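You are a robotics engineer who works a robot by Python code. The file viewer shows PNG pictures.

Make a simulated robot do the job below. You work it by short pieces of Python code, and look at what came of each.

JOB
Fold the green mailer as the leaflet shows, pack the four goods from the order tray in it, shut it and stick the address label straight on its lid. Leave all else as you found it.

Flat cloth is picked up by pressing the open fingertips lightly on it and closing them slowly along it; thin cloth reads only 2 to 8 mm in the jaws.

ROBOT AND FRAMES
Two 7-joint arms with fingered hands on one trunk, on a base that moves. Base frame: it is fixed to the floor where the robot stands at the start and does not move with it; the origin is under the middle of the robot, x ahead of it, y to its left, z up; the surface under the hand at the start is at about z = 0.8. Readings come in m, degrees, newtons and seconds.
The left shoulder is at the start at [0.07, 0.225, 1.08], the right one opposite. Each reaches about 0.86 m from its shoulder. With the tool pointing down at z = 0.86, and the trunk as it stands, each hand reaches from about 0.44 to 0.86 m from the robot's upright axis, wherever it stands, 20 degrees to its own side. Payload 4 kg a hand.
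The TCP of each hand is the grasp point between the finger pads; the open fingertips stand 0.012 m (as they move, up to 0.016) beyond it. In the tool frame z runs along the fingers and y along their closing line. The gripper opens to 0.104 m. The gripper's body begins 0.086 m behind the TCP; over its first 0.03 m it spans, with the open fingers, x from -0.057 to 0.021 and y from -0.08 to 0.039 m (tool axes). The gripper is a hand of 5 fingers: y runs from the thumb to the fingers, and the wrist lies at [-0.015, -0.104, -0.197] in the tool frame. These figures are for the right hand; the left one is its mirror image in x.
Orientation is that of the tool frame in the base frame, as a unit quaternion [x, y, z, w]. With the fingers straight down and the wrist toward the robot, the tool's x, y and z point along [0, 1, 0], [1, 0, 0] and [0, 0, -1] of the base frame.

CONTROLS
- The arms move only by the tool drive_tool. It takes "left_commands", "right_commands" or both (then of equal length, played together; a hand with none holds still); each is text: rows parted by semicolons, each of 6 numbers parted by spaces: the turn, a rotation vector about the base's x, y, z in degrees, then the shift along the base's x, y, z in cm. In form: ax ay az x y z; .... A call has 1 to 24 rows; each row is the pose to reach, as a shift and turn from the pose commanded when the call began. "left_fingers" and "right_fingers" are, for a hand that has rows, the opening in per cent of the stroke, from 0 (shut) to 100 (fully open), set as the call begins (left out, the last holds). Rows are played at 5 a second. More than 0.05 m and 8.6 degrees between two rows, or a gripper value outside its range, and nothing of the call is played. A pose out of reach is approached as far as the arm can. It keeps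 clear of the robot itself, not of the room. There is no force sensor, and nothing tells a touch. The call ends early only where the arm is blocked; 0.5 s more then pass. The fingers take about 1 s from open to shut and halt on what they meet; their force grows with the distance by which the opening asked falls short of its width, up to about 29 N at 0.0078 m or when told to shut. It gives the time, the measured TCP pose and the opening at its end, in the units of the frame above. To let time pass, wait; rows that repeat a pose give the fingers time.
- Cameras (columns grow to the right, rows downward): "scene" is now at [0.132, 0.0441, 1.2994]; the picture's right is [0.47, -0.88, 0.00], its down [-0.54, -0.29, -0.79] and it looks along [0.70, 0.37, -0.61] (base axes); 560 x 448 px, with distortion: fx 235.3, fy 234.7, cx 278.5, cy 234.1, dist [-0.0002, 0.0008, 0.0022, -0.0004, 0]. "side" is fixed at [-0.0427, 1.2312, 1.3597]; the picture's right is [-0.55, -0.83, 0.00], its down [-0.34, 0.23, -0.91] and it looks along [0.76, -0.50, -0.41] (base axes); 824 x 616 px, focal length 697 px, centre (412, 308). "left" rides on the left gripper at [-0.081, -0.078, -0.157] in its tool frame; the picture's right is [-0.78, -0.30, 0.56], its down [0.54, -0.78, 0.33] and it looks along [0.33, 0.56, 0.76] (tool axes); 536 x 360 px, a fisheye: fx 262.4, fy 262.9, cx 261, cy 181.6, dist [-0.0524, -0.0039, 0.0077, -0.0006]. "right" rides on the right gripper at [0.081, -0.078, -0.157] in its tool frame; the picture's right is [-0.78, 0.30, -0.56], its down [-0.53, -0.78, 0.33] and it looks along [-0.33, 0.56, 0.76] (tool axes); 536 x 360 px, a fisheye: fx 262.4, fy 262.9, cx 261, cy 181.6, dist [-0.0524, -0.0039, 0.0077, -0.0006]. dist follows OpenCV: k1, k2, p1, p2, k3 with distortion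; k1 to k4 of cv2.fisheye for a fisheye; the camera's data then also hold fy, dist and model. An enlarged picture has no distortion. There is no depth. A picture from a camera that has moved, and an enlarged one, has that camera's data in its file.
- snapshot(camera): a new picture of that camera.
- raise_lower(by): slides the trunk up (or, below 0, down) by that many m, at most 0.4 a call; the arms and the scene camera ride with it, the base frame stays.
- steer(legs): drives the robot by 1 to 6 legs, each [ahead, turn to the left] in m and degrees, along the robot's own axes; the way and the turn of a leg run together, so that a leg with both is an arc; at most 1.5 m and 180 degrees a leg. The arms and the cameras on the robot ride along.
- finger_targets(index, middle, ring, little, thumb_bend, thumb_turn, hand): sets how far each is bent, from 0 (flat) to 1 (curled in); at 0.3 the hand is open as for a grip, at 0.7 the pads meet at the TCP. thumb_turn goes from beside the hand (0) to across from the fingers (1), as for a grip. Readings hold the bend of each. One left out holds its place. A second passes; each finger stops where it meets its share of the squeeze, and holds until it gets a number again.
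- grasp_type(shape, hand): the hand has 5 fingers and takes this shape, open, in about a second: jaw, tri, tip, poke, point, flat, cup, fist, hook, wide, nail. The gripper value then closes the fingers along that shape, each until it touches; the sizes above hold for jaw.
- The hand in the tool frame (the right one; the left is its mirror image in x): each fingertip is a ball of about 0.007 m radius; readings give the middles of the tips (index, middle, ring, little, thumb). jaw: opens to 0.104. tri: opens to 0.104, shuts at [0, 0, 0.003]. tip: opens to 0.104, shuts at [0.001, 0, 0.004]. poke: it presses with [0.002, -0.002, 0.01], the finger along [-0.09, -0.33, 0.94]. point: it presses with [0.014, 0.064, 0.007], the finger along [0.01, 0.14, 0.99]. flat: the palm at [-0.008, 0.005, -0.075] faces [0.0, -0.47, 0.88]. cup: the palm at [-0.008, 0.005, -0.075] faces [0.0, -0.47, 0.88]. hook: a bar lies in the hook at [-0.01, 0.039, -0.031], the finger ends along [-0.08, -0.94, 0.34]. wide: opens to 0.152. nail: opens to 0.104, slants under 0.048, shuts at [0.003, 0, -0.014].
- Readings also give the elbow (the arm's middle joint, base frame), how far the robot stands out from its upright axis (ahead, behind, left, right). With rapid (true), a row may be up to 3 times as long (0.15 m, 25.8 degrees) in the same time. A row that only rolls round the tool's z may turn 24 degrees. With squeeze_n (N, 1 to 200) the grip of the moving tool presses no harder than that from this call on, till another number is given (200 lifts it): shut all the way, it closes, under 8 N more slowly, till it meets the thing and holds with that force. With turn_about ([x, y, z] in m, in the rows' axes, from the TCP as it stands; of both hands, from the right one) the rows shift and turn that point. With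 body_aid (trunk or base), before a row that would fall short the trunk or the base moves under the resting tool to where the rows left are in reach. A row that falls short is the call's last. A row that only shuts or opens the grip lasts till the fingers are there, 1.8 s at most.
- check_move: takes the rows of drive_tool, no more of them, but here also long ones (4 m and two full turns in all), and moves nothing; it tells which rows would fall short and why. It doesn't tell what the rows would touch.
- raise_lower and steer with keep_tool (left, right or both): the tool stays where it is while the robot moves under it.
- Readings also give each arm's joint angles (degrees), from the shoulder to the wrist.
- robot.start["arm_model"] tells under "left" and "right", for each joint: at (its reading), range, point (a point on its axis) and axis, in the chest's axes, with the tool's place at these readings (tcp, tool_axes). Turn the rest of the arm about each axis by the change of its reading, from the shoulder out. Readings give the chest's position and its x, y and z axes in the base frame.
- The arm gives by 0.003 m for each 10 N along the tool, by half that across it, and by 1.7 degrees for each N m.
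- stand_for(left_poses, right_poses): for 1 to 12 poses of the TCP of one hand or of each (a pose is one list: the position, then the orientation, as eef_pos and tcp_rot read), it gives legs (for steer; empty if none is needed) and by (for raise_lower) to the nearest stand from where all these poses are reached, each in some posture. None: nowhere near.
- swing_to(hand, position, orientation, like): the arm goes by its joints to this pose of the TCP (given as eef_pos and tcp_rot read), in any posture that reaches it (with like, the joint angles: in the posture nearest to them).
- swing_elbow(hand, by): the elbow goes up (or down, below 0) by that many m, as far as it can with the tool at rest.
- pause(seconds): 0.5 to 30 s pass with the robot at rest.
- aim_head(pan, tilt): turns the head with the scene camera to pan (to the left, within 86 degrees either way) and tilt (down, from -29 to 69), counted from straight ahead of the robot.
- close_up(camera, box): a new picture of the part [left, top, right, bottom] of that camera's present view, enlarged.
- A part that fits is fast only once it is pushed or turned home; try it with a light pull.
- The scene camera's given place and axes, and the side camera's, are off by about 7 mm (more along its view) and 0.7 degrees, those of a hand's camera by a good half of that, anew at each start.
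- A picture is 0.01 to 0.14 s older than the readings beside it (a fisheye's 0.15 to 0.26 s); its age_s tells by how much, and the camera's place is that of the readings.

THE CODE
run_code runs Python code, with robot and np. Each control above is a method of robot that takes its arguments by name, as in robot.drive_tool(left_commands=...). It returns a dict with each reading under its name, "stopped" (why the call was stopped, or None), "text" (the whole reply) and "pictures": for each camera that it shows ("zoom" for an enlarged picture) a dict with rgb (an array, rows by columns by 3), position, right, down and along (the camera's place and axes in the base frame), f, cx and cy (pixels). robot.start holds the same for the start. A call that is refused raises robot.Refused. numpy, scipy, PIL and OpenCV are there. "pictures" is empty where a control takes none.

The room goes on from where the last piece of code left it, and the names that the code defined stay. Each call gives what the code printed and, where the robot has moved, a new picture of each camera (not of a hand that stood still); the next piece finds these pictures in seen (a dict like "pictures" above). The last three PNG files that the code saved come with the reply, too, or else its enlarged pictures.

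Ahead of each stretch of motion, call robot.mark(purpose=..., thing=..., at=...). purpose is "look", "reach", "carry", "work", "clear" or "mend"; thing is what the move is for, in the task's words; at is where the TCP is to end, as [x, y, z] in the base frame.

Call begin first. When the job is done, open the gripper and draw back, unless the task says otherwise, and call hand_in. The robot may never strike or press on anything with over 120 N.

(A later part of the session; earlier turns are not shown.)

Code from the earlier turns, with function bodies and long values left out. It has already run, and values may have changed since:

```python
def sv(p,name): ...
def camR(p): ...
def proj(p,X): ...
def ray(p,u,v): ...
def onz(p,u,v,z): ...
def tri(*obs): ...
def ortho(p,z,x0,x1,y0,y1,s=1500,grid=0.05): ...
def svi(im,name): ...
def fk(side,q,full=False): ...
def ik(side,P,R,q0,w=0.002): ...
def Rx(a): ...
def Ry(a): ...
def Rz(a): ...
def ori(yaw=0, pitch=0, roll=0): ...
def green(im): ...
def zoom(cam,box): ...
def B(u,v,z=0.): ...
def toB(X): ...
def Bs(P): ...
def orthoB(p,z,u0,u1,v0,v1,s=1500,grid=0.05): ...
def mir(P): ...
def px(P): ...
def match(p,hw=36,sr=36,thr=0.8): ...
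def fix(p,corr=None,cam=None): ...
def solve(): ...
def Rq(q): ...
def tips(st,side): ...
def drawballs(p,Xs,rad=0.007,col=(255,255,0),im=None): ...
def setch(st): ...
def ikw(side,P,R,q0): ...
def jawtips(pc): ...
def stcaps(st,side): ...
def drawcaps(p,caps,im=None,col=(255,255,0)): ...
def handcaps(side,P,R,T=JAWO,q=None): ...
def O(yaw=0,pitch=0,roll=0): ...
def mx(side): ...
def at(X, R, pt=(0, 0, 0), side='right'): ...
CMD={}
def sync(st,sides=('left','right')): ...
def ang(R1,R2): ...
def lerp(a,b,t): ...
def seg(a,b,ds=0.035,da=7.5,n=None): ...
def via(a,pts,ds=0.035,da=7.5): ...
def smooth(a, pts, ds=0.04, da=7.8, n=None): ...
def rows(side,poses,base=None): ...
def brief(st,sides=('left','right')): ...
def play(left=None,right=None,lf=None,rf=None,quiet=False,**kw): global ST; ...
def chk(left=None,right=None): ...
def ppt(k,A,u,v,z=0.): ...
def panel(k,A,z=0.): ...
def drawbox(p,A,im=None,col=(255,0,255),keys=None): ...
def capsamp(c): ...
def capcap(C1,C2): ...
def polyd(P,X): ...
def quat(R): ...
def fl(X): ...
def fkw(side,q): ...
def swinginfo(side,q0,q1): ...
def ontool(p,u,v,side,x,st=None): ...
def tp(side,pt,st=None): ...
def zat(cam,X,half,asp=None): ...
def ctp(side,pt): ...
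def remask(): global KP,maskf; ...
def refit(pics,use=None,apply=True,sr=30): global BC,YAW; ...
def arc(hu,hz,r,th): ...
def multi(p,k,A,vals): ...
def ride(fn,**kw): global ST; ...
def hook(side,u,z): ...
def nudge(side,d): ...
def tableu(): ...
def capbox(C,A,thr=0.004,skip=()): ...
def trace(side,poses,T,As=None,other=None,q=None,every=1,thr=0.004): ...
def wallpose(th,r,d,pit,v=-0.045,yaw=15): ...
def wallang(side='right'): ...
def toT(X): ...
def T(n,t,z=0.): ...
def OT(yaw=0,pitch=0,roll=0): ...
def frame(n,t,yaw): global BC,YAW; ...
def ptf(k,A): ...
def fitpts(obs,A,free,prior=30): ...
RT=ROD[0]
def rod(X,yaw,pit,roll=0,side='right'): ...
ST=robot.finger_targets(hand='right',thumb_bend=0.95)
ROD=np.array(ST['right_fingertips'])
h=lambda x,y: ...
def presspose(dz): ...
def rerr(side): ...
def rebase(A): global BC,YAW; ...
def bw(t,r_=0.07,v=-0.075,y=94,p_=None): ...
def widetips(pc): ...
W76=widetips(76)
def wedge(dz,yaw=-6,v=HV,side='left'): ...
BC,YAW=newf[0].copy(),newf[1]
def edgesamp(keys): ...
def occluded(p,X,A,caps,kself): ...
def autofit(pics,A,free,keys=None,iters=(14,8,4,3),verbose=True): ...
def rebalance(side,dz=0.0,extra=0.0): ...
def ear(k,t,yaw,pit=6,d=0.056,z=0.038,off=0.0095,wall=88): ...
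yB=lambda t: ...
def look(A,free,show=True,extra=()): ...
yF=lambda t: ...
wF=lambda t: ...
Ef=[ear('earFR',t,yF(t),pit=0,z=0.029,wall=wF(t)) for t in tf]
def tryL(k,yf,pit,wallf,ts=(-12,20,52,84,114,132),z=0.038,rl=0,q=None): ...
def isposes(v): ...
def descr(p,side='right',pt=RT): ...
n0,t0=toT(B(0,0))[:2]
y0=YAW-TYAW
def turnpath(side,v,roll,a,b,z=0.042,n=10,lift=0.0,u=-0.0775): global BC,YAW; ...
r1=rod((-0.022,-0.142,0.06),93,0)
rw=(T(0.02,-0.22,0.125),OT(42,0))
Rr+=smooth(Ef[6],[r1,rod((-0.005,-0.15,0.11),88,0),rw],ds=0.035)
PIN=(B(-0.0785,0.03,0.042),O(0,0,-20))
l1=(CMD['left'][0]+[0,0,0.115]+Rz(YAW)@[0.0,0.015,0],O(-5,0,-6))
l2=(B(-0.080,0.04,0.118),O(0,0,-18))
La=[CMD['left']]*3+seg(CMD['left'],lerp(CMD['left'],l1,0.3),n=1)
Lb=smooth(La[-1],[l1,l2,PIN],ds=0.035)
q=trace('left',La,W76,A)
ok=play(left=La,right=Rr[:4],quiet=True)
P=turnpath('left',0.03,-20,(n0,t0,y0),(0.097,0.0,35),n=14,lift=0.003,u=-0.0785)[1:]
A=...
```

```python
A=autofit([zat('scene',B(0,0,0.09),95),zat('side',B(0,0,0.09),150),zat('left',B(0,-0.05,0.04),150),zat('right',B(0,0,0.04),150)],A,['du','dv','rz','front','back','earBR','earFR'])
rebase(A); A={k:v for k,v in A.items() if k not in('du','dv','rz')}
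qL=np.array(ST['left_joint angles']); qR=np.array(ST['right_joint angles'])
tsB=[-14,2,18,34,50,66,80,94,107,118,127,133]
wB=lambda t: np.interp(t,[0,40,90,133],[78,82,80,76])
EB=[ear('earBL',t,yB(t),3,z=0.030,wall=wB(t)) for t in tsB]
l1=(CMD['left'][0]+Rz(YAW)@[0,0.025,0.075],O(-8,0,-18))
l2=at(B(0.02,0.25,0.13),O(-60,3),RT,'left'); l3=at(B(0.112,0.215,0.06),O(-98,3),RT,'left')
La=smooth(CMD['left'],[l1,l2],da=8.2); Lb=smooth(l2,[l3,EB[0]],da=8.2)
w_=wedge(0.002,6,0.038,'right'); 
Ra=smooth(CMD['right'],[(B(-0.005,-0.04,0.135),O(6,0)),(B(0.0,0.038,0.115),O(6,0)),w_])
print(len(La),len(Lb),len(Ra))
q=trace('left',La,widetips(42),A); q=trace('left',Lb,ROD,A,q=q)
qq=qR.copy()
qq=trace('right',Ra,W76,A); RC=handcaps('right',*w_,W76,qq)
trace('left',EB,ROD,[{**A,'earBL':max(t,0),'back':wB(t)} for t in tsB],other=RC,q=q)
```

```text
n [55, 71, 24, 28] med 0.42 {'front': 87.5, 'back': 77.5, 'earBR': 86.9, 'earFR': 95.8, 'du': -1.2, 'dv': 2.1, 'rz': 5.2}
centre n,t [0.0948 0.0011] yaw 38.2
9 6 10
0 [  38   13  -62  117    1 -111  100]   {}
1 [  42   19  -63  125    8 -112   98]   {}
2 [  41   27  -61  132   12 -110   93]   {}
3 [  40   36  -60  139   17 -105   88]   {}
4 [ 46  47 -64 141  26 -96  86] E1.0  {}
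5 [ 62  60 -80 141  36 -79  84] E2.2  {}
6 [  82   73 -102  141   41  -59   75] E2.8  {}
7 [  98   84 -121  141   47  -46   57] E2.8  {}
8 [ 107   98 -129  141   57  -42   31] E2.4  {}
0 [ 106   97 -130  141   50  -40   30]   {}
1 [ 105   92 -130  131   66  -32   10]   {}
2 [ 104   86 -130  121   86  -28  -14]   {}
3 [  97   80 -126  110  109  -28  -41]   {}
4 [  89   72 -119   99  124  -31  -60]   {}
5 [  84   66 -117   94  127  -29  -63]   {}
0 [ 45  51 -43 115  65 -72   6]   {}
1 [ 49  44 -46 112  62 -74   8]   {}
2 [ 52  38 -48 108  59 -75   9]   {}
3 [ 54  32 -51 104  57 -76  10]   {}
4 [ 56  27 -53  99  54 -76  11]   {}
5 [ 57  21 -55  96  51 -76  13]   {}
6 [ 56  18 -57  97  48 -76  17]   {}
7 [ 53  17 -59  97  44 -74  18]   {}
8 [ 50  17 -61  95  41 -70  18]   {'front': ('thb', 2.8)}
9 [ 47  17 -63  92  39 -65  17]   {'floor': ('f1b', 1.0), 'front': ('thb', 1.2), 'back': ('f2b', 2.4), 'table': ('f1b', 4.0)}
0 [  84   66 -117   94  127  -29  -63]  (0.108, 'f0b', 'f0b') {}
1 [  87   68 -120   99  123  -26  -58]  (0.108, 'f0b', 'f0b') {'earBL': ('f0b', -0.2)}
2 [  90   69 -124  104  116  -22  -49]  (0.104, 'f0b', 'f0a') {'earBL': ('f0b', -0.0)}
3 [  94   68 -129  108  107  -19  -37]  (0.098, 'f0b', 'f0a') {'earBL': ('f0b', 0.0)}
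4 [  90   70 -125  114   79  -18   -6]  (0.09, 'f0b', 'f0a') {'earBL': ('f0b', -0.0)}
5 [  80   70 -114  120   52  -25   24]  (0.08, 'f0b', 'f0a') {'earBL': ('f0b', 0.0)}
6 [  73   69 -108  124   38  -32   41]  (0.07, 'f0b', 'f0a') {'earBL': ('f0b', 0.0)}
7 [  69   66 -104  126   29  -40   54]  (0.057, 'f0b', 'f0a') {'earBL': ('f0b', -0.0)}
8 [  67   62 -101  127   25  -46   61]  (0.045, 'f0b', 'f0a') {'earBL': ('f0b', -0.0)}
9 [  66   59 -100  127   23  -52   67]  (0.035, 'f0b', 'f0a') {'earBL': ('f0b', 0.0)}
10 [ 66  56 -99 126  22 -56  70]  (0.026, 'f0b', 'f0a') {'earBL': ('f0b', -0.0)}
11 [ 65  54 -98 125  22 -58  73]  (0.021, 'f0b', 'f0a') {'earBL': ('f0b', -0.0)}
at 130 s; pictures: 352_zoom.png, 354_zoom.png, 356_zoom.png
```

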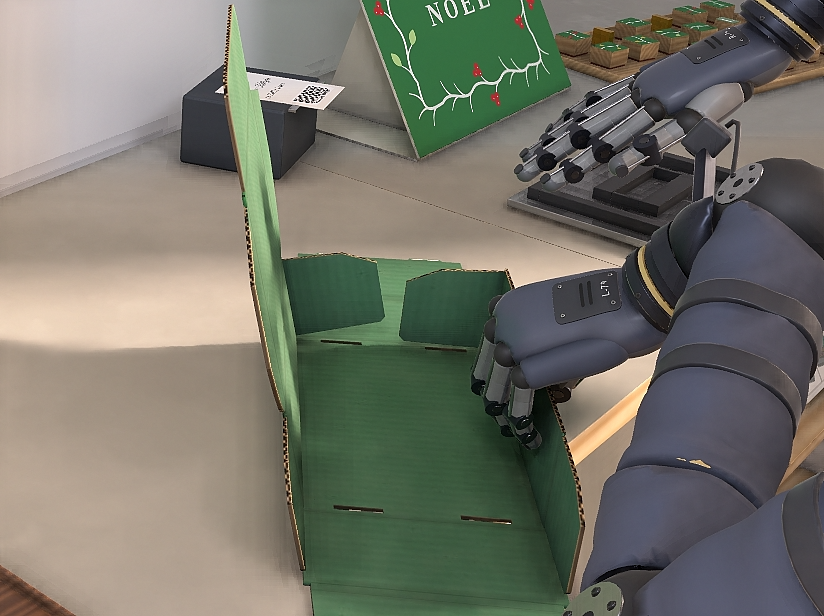

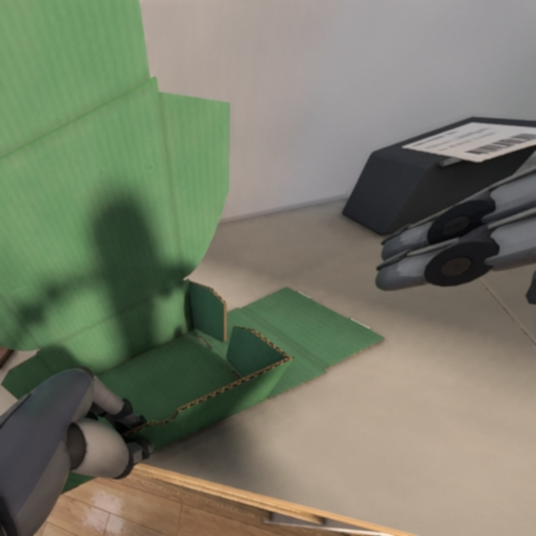

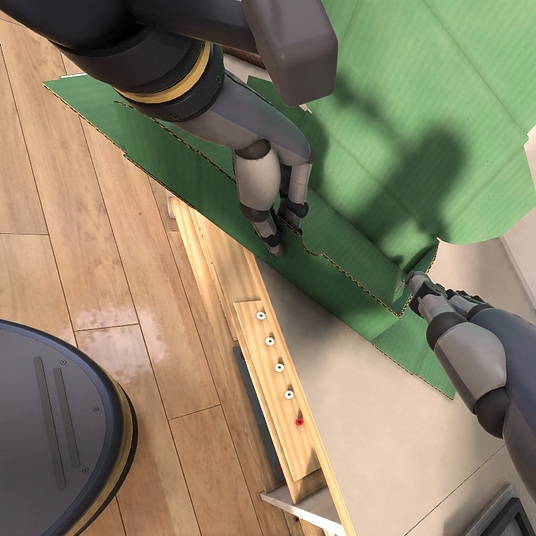

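```python
l1=(B(-0.072,0.05,0.115),O(-6,0,-14))
l1b=(B(-0.01,0.13,0.125),O(-42,0,-4))
l2=(B(0.045,0.27,0.10),O(-82,3)); l3=at(B(0.115,0.20,0.05),O(-100,3),RT,'left')
La=smooth(CMD['left'],[l1,l1b,l2],da=8.2); Lb=smooth(l2,[l3,EB[0]],da=8.2,ds=0.03)
print(len(La),len(Lb))
qq=qR.copy(); RCs=[]
Ra2=[CMD['right']]*3+Ra
for p in Ra2: qq,_,_=ikw('right',*p,qq); RCs.append(handcaps('right',*p,W76,qq))
q=trace('left',La,widetips(42),A,other=RCs); q=trace('left',Lb,ROD,A,q=q,other=RC)
trace('left',EB,ROD,[{**A,'earBL':max(t,0),'back':wB(t)} for t in tsB],other=RC,q=q,every=3); chk(left=La+Lb)
```

```text
11 6
0 [  30    5  -52  115  -11 -112   86]  (0.101, 'cam', 'cam') {}
1 [  22   -4  -39  119  -21 -112   60]  (0.11, 'cam', 'cam') {}
2 [  22   -3  -34  123  -17 -112   49]  (0.129, 'cam', 'cam') {}
3 [  22    1  -31  126  -10 -112   42]  (0.117, 'cam', 'cam') {}
4 [  22    5  -27  128   -1 -110   35]  (0.113, 'cam', 'cam') {}
5 [  21   10  -22  130    8 -108   28]  (0.118, 'cam', 'cam') {}
6 [  18   14  -17  132   17 -105   20]  (0.132, 'cam', 'cam') {}
7 [  16   19  -11  133   27 -102   12]  (0.149, 'cam', 'cam') {}
8 [ 12  23  -4 133  37 -99   2]  (0.153, 'f0a', 'f0a') {}
9 [  8  27   3 131  48 -96  -8]  (0.146, 'f0a', 'f0a') {}
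10 [  5  30   9 129  57 -95 -19]  (0.155, 'f0a', 'f0a') {}
0 [  5  31  10 123  60 -93 -27]  (0.117, 'f0b', 'f0a') {}
1 [  6  32   9 116  63 -91 -34]  (0.12, 'f0b', 'f0a') {}
2 [  8  33   9 110  65 -90 -42]  (0.124, 'f0b', 'f0a') {}
3 [ 10  33   7 102  67 -90 -49]  (0.127, 'f0b', 'f0a') {}
4 [ 13  33   5  96  67 -89 -55]  (0.126, 'f0b', 'f0a') {}
5 [ 14  31   2  94  65 -87 -56]  (0.108, 'f0b', 'f0b') {}
0 [ 14  31   2  94  65 -87 -56]  (0.108, 'f0b', 'f0b') {}
3 [  5  29   5 108  61 -86 -46]  (0.098, 'f0b', 'f0a') {'earBL': ('f0b', 0.0)}
6 [ -2  19   1 124  40 -83 -24]  (0.07, 'f0b', 'f0a') {'earBL': ('f0b', 0.0)}
9 [ -2   9  -6 127  18 -84 -10]  (0.035, 'f0b', 'f0a') {'earBL': ('f0b', 0.0)}
11 [ -1   5  -9 125  10 -84  -6]  (0.021, 'f0b', 'f0a') {'earBL': ('f0b', -0.0)}
every row is in reach
left fingertips at the last pose, as now bent (base frame): [[0.43, 0.781, 0.794], [0.443, 0.792, 0.795], [0.456, 0.803, 0.797], [0.467, 0.813, 0.809], [0.427, 0.794, 0.794]]
at 130 s; pictures: scene, side
```

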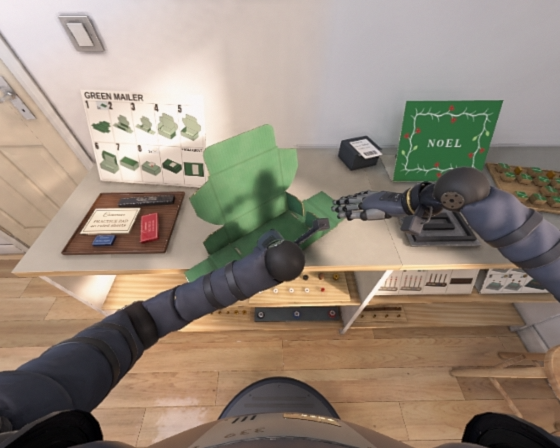

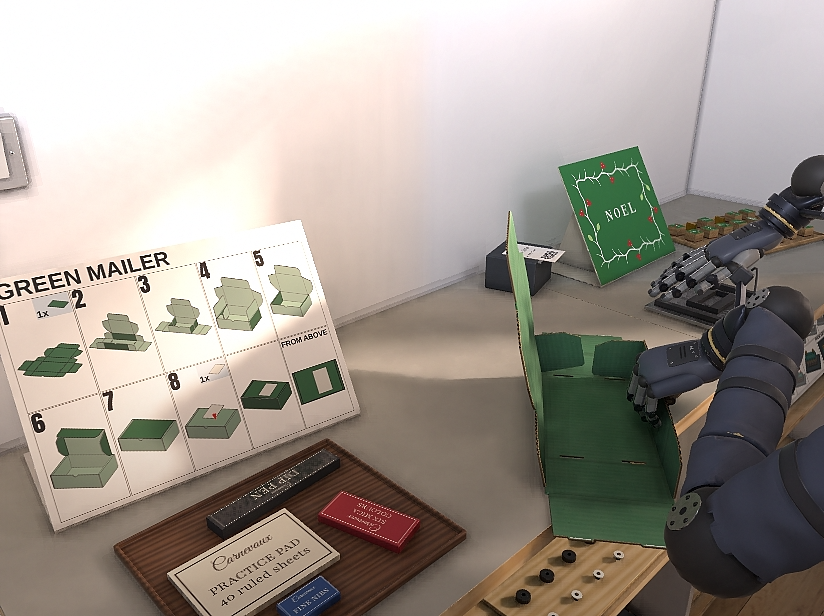

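```python
RUP=(B(0.0,0.038,0.105),O(6,0))
robot.mark(purpose='reach',thing='floor of the mailer',at=list(map(float,RUP[0])))
ST=robot.grasp_type(shape='wide',hand='right')
Ra=[CMD['right']]*4+smooth(CMD['right'],[(B(-0.005,-0.05,0.135),O(10,0)),RUP])
robot.mark(purpose='reach',thing='back-left ear of the mailer',at=list(map(float,l2[0])))
play(left=[CMD['left']]+La,right=Ra,lf=38,rf=76,squeeze_n=200)
ST=robot.finger_targets(index=0,middle=.95,ring=.95,little=.95,thumb_bend=.95,thumb_turn=1,hand='left'); brief(ST)
A=look({**A,'earFR':91},['du','dv','rz','front','back','earFR','earBR'],extra=[zat('left',B(0,0.05,0.04),150),zat('right',B(0,0,0.04),170)])
```

```text
left B [0.045  0.2697 0.0993] err mm [ 0.  -0.3 -0.7] ang 0.6 w 0.0574 q [ 28  79 -42 128  72 -46   4] bend [0.48, 0.48, 0.48, 0.48, 0.48, 1.0]
right B [0.0002 0.038  0.1056] err mm [0.2 0.  0.6] ang 0.5 w 0.1151 q [ 55  16 -59  98  45 -76  19] bend [0.28, 0.27, 0.26, 0.24, 0.17, 0.97]
left B [0.0446 0.2697 0.0996] err mm [-0.4 -0.3 -0.4] ang 0.6 w 0.0385 q [ 28  79 -42 129  72 -46   4] bend [0.11, 0.79, 0.78, 0.76, 0.94, 0.88]
right B [0.0001 0.0374 0.1056] err mm [ 0.1 -0.6  0.6] ang 0.5 w 0.1151 q [ 55  17 -59  98  45 -76  19] bend [0.28, 0.27, 0.26, 0.24, 0.17, 0.97]
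n [83, 45, 47, 56] med 0.61 {'front': 86.3, 'back': 77.5, 'earBR': 86.2, 'earFR': 87.3, 'du': -0.8, 'dv': -0.2, 'rz': -0.2}
at 137 s; pictures: scene, right, left, side, a.png, b.png
```

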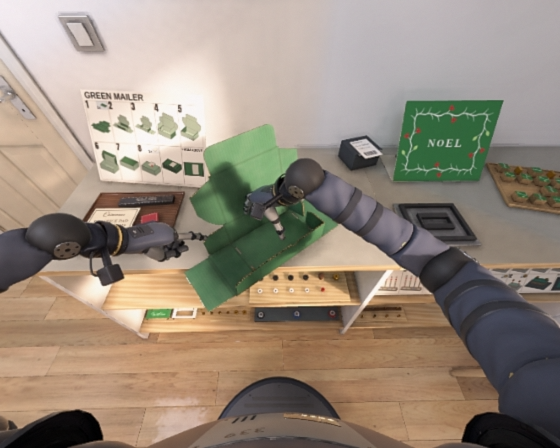

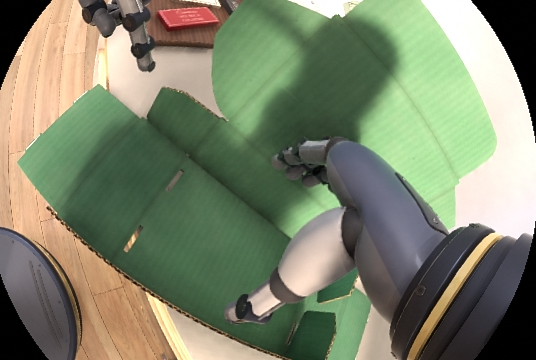

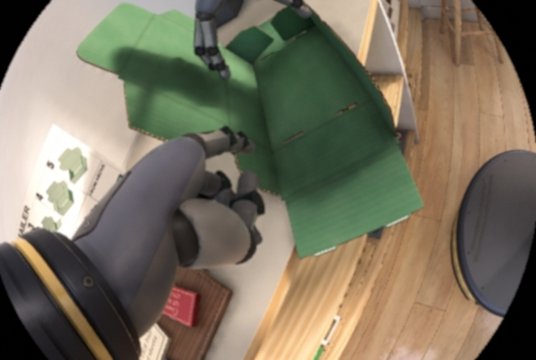

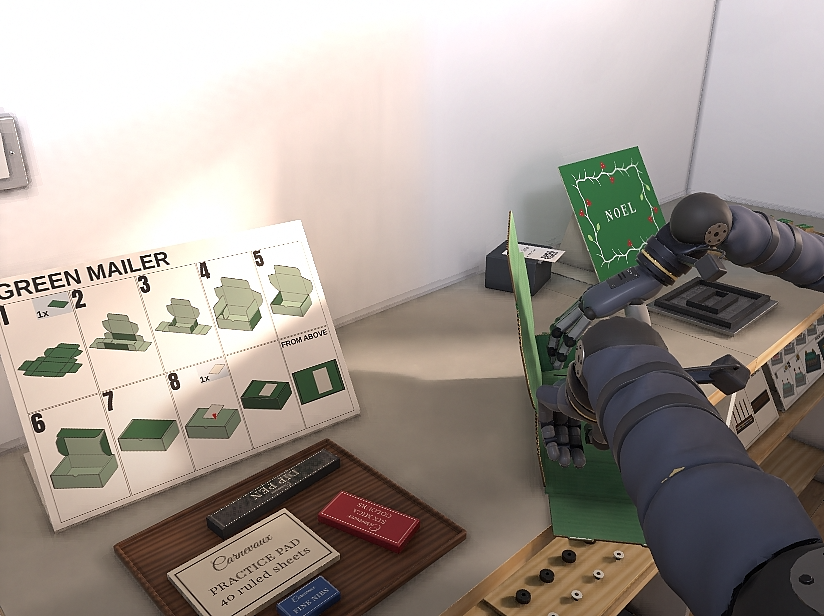

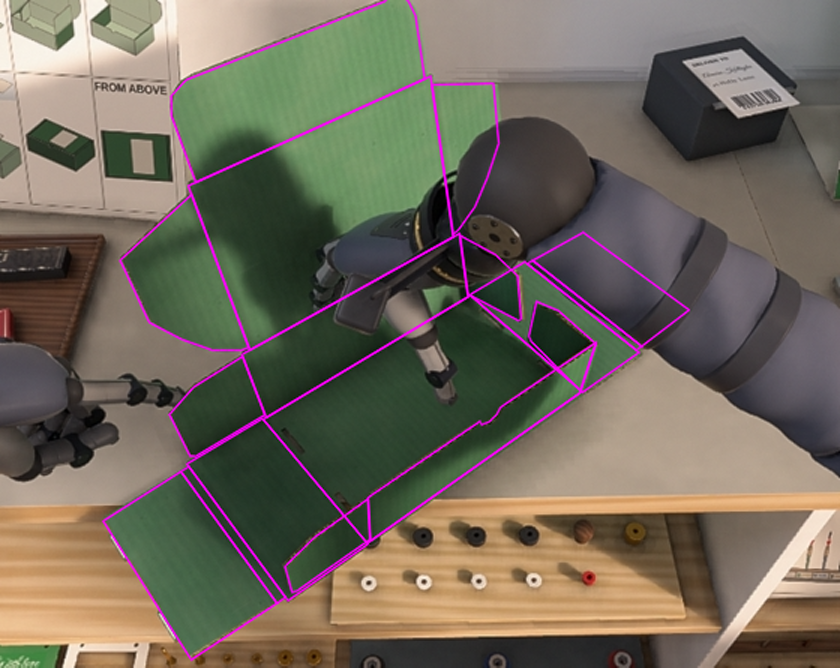

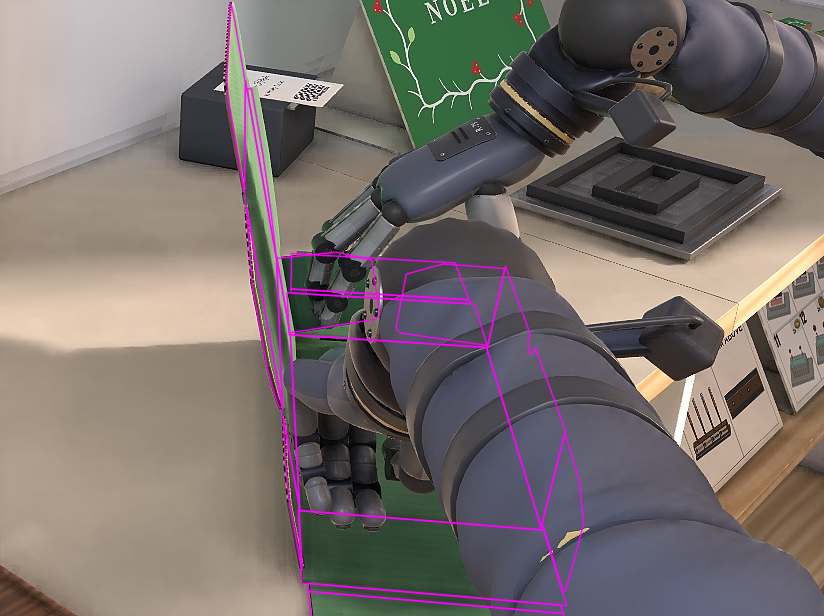

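```python
A={k:v for k,v in A.items() if k not in('du','dv','rz')}
w1=wedge(0.004,6,0.038,'right'); w2=wedge(-0.008,6,0.038,'right')
Ra=seg(CMD['right'],w1,n=4)+seg(w1,w2,n=2)
robot.mark(purpose='reach',thing='back-left ear of the mailer',at=list(map(float,EB[0][0])))
play(left=Lb,right=Ra)
print(rerr('right'),toB(tips(ST,'right')),toB(tips(ST,'left'))[0],descr(EB[0],'left'))
A=look(A,['du','dv','rz','front','back'],extra=[zat('left',B(0.05,0.12,0.04),150),zat('right',B(0,0.1,0.04),170)])
```

```text
left B [ 0.1323  0.2591 -0.0056] err mm [-1.5  0.7 -0.2] ang 0.4 w 0.0493 q [ 32  62 -47  93  96 -51 -50] bend [0.0, 0.95, 0.95, 0.93, 1.0, 0.94]
right B [0.0002 0.0398 0.0072] err mm [0.2 1.8 6.3] ang 1.2 w 0.1156 q [ 46  17 -62  92  38 -63  16] bend [0.28, 0.27, 0.26, 0.24, 0.15, 0.97]
[ 0.25 -1.14  0.32] [[ 0.0631  0.0533  0.0086]
 [ 0.0653  0.0361  0.0083]
 [ 0.0683  0.0192  0.0115]
 [ 0.065   0.0027  0.0301]
 [-0.0645  0.0326  0.0077]] [0.1042 0.1681 0.0246] (array([0.105, 0.167, 0.024]), array([-100.,    3.,    0.]))
n [71, 72, 28, 39] med 0.73 {'front': 88.2, 'back': 76.6, 'earBR': 86.2, 'earFR': 87.3, 'du': -2.4, 'dv': 0.5, 'rz': -1.0}
at 140 s; pictures: scene, right, left, side, a.png, b.png
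```

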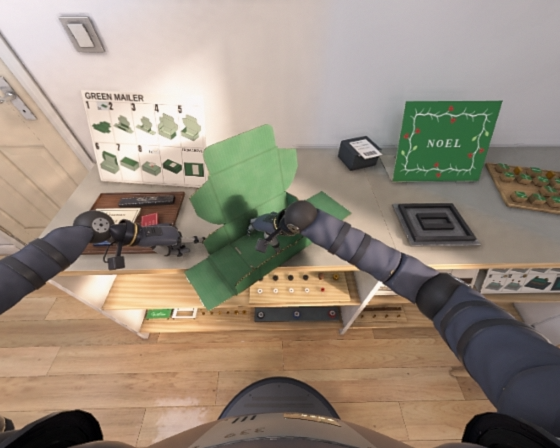

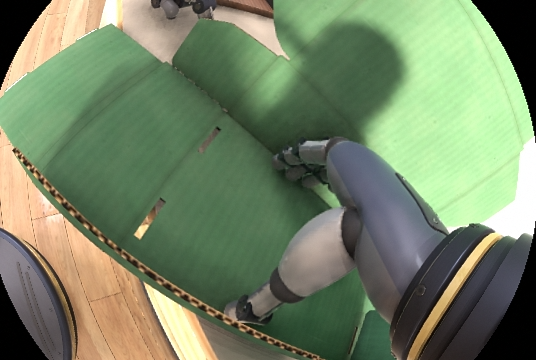

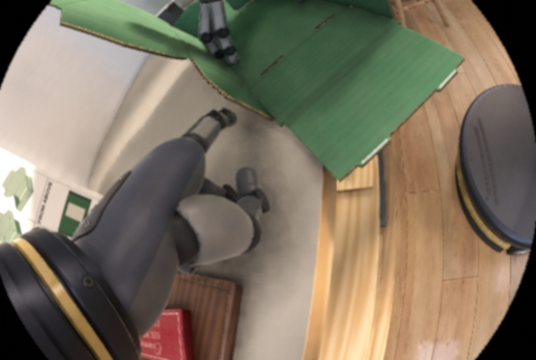

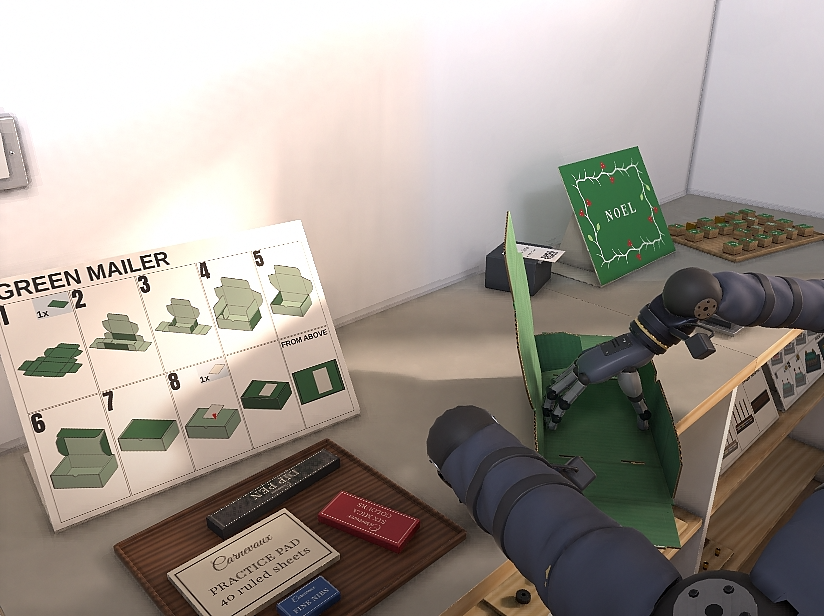

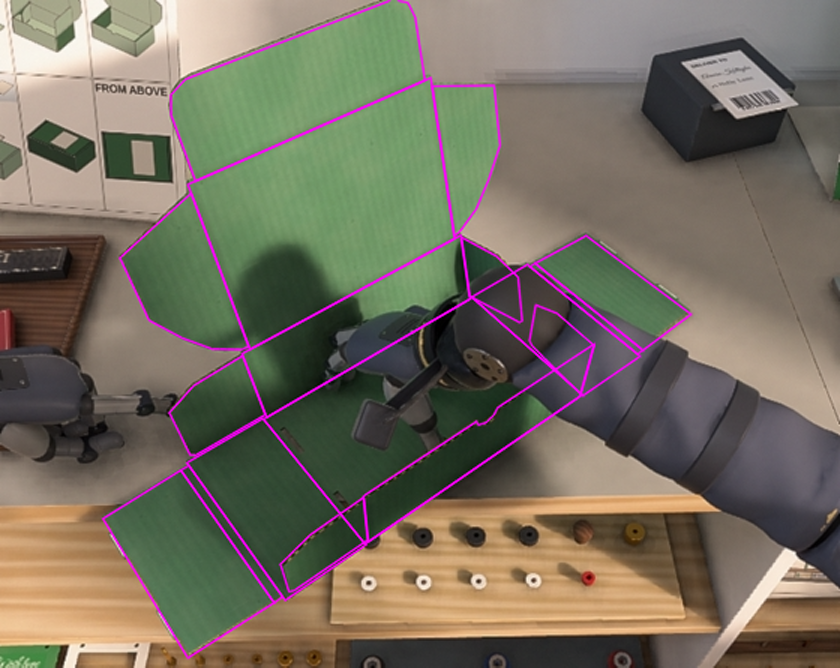

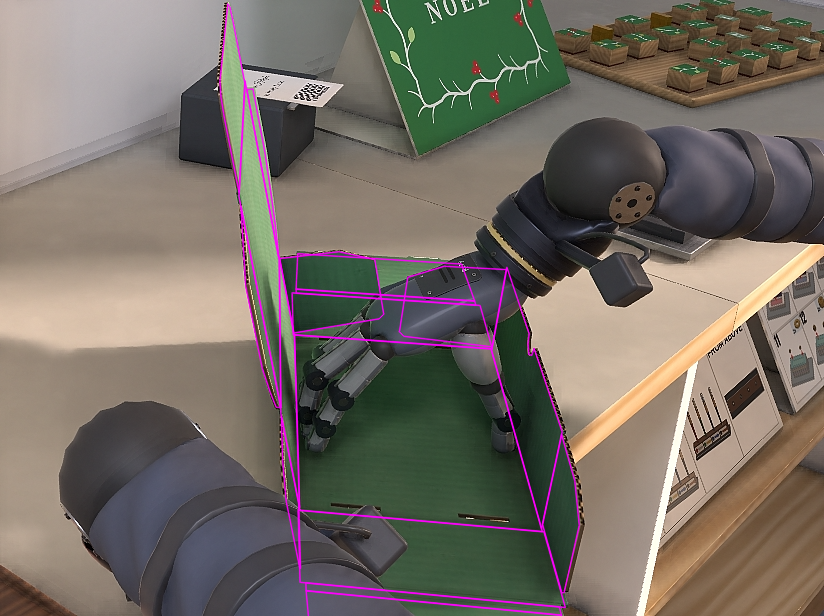

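```python
A={k:v for k,v in A.items() if k not in('du','dv','rz')}
hb=rebalance('right',dz=-0.001)
robot.mark(purpose='work',thing='back-left ear of the mailer',at=list(map(float,EB[10][0])))
play(left=EB[1:11],right=[hb])
print(rerr('right'),rerr('left'),toB(tips(ST,'left'))[0],descr(EB[10],'left'))
pl=zat('left',B(0.05,0.09,0.04),90); pr=zat('right',B(0.04,0.09,0.04),110)
A=look({**A,'earBL':127},['du','dv','rz','front','back','earBL'],extra=[pl,pr]); svi(np.hstack([drawbox(pl,A),drawbox(pr,A)]),'c.png')
```

```text
left B [-0.0007  0.1792  0.0097] err mm [ 0.3  1.1 -1.1] ang 0.4 w 0.0576 q [ 20  47 -46 126  24 -67  39] bend [0.0, 0.95, 0.95, 0.95, 1.0, 0.94]
right B [0.0012 0.0399 0.0068] err mm [1.2 1.9 6.9] ang 0.5 w 0.1154 q [ 46  17 -62  92  38 -63  16] bend [0.28, 0.27, 0.26, 0.24, 0.14, 0.97]
[ 0.11 -0.5   0.17] [-0.4   0.11 -0.1 ] [0.0279 0.0812 0.0503] (array([0.035, 0.09 , 0.041]), array([-61.,   3.,  -0.]))
n [59, 60, 8, 10] med 0.39 {'front': 87.8, 'back': 74.8, 'earBR': 86.2, 'earFR': 87.3, 'earBL': 131.7, 'du': -0.4, 'dv': 0.1, 'rz': -0.5}
at 142 s; pictures: scene, left, side, a.png, b.png, c.png
```

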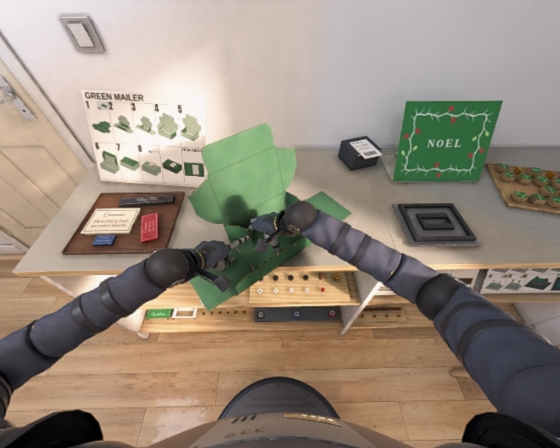

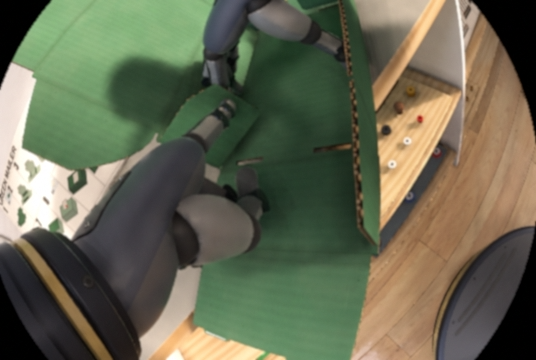

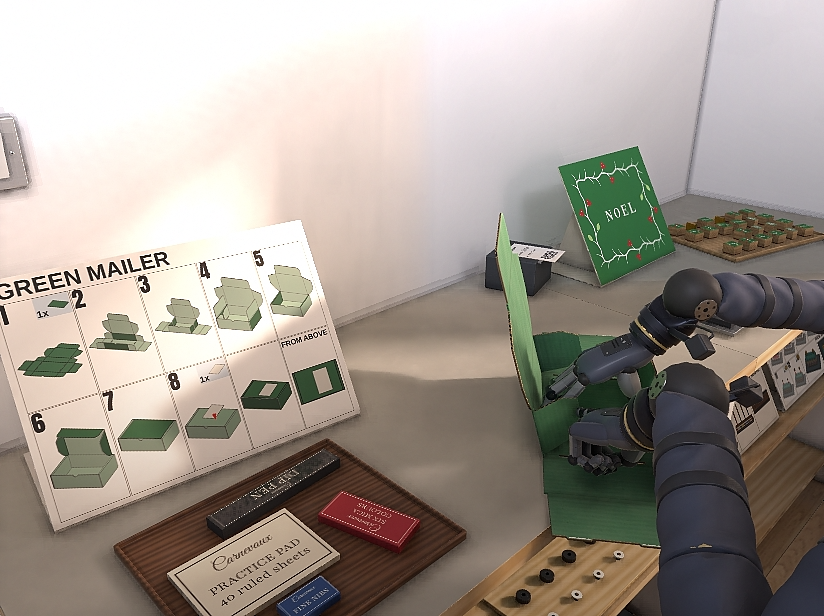

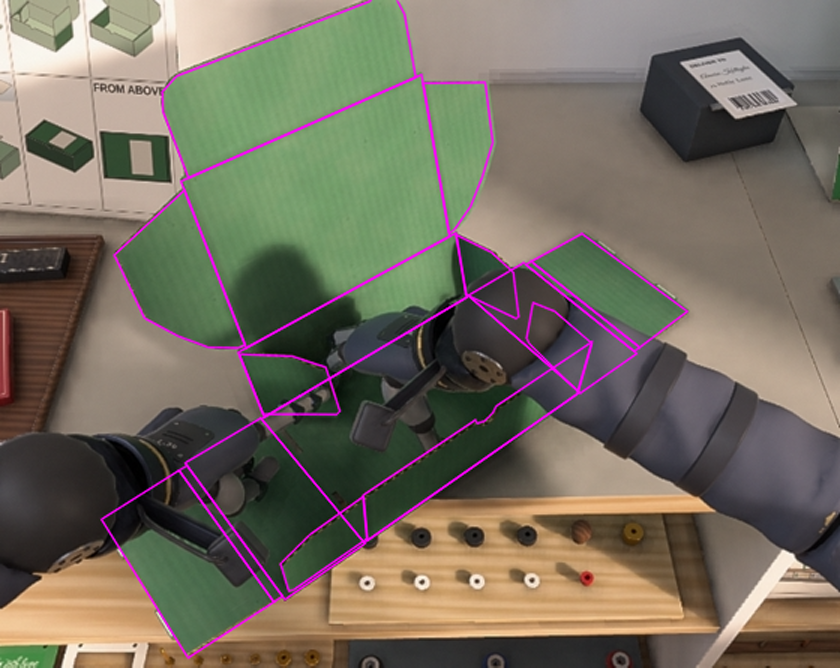

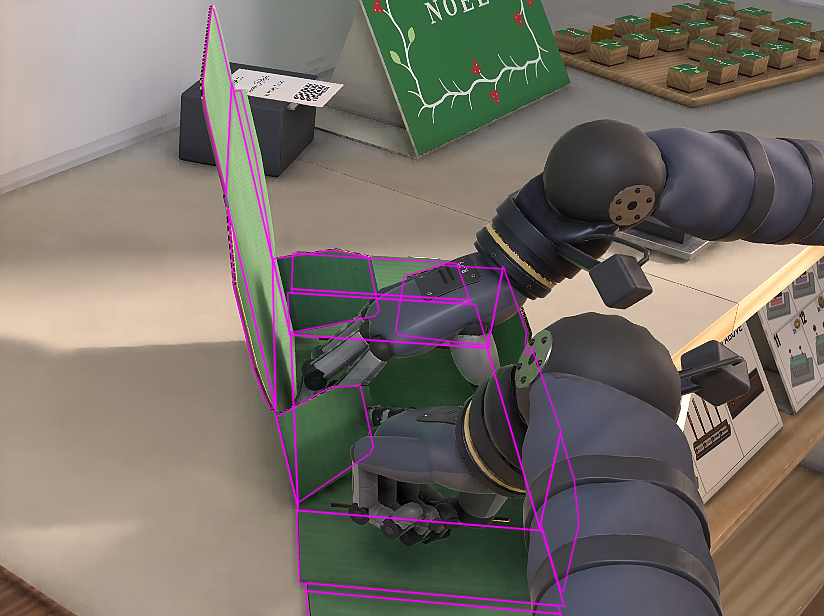

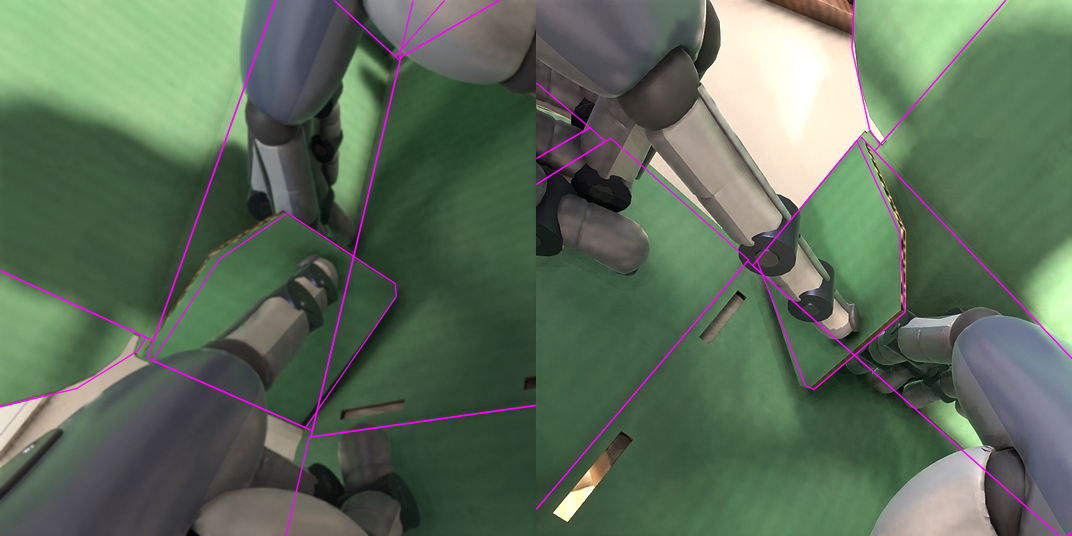

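```python
A={k:v for k,v in A.items() if k not in('du','dv','rz')}; A['earBL']=88
tsF=[-12,4,20,36,52,68,84,100,114,124,130]
EF=[ear('earFL',t,yF(t),0,z=0.030,wall=wF(t)) for t in tsF]
def rodL(X,yaw,pit=0,roll=0): return rod(X,yaw,pit,roll,side='left')
back=[EB[9],EB[8],EB[7]]
Lc=smooth(back[-1],[rodL((0.015,0.150,0.045),76,3),rodL((-0.03,0.198,0.04),88,2),rodL((-0.095,0.212,0.034),94,0),rodL((-0.106,0.19,0.03),93,0),EF[0]],ds=0.032)
RC=stcaps(ST,'right')
q=trace('left',back+Lc,ROD,A,other=RC)
trace('left',EF[1:],ROD,[{**A,'earFL':max(t,0),'front':wF(t)} for t in tsF[1:]],other=RC,q=q); chk(left=back+Lc+EF[1:])
```

```text
0 [ 21  50 -46 126  27 -64  36]  (0.032, 'f0b', 'f0a') {'earBL': ('f0b', -8.0)}
1 [ 20  54 -46 126  31 -59  32]  (0.043, 'f0b', 'f0a') {'earBL': ('f0b', -7.8)}
2 [ 20  58 -46 125  38 -53  25]  (0.055, 'f0b', 'f0a') {'earBL': ('f0b', -6.0)}
3 [ 18  66 -46 128  42 -47  22]  (0.083, 'f0b', 'f0a') {}
4 [ 16  73 -48 130  48 -41  15]  (0.114, 'f0b', 'f0a') {}
5 [ 15  77 -49 132  51 -37   9]  (0.13, 'f0a', 'cam') {}
6 [ 13  78 -51 136  49 -37   8]  (0.13, 'f0a', 'cam') {}
7 [ 12  74 -51 138  43 -42  11]  (0.123, 'f0a', 'cam') {}
8 [ 16  66 -52 136  42 -49  13]  (0.106, 'f0a', 'cam') {}
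0 [ 17  68 -51 135  46 -47  10]  (0.109, 'f0a', 'cam') {'earFL': ('f0b', -0.5)}
1 [ 18  69 -51 132  50 -45   7]  (0.111, 'f0a', 'cam') {'earFL': ('f0b', 0.0)}
2 [ 20  68 -51 130  52 -46   5]  (0.112, 'f0a', 'cam') {'earFL': ('f0b', -0.0)}
3 [ 21  67 -51 128  53 -47   4]  (0.106, 'f0b', 'tha') {'earFL': ('f0b', -0.0)}
4 [ 24  64 -51 125  56 -48   2]  (0.096, 'f0b', 'tha') {'earFL': ('f0b', -0.0)}
5 [ 27  62 -52 122  60 -50  -3]  (0.084, 'f0b', 'palm') {'earFL': ('f0b', -0.0)}
6 [ 30  58 -52 119  62 -52  -7]  (0.071, 'f0b', 'tha') {'earFL': ('f0b', 0.0)}
7 [ 32  56 -53 117  63 -54  -9]  (0.057, 'f0b', 'tha') {'earFL': ('f0b', -0.0)}
8 [ 33  54 -53 116  64 -55 -10]  (0.047, 'f0b', 'tha') {'earFL': ('f0b', -0.0)}
9 [ 34  53 -54 115  64 -55 -10]  (0.042, 'f0b', 'tha') {'earFL': ('f0b', -0.0)}
every row is in reach
left fingertips at the last pose, as now bent (base frame): [[0.446, 0.538, 0.85], [0.4, 0.648, 0.864], [0.41, 0.658, 0.869], [0.418, 0.664, 0.874], [0.412, 0.601, 0.842]]
at 142 s; pictures: scene, side
```

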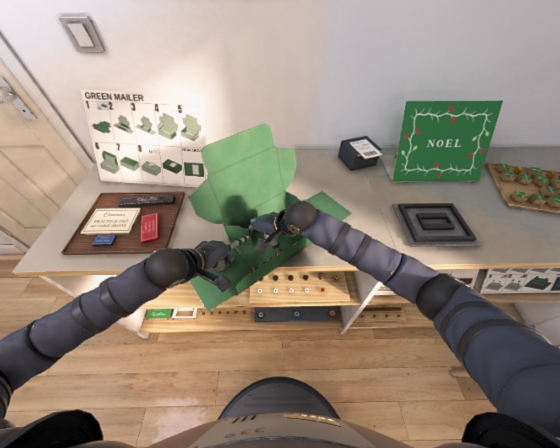

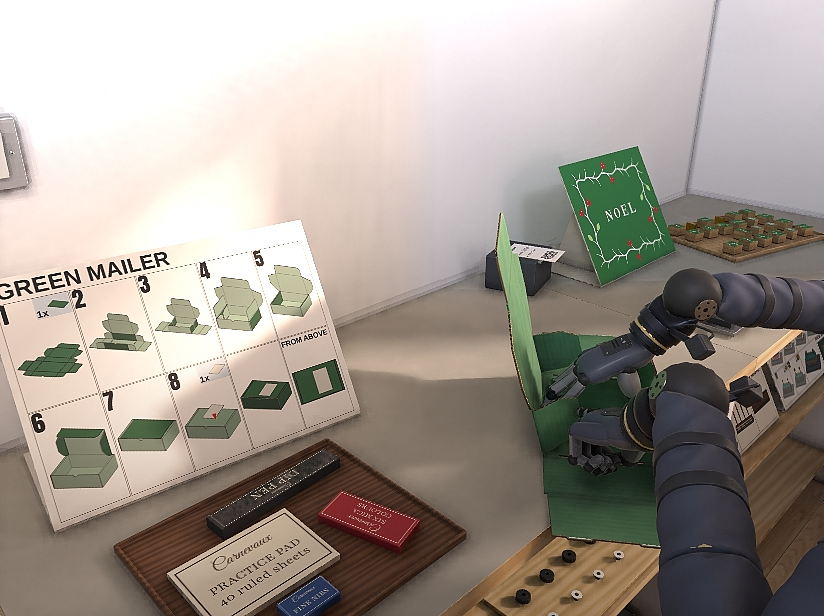

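```python
Lc=smooth(back[-1],[rodL((0.015,0.152,0.045),76,3),rodL((-0.03,0.204,0.04),89,2),rodL((-0.097,0.216,0.034),96,0),rodL((-0.107,0.19,0.03),94,0),EF[0]],ds=0.032)
r=robot.check_move(left_commands=rows('left',back+Lc+EF[1:10]))['text']; print(r[:200])
if 'every row' in r:
    robot.mark(purpose='reach',thing='front-left ear of the mailer',at=list(map(float,EF[0][0])))
    play(left=back+Lc,quiet=True)
    robot.mark(purpose='work',thing='front-left ear of the mailer',at=list(map(float,EF[9][0])))
    play(left=EF[1:10])
    print(rerr('right'),rerr('left'),toB(tips(ST,'left'))[0],descr(EF[9],'left'))
    pl=zat('left',B(-0.05,0.09,0.04),90); pr=zat('right',B(-0.02,0.09,0.04),130)
    A=look({**A,'earFL':125,'front':82},['du','dv','rz','front','back','earBL','earFL'],extra=[pl,pr]); svi(np.hstack([drawbox(pl,A),drawbox(pr,A)]),'c.png')
```

```text
every row is in reach
left fingertips at the last pose, as now bent (base frame): [[0.444, 0.544, 0.849], [0.397, 0.653, 0.864], [0.407, 0.664, 0.869], [0.414, 0.67, 0.874], [0.41, 0.606, 0.841]]
left B [-0.0023  0.1862  0.011 ] err mm [ 1.   0.8 -1.2] ang 0.3 w 0.0506 q [ 34  54 -54 116  64 -55 -10] bend [0.0, 0.95, 0.95, 0.95, 1.0, 0.94]
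[ 0.12 -0.24  0.06] [ 0.01  0.26 -0.03] [-0.0223  0.0914  0.0357] (array([-0.03 ,  0.092,  0.037]), array([-99.,  -0.,   0.]))
n [64, 58, 28, 31] med 0.68 {'front': 83.4, 'back': 75.8, 'earBR': 86.2, 'earFR': 87.3, 'earBL': 85.8, 'earFL': 126.4, 'du': -0.1, 'dv': -0.5, 'rz': -0.2}
at 147 s; pictures: scene, left, side, a.png, b.png, c.png
```

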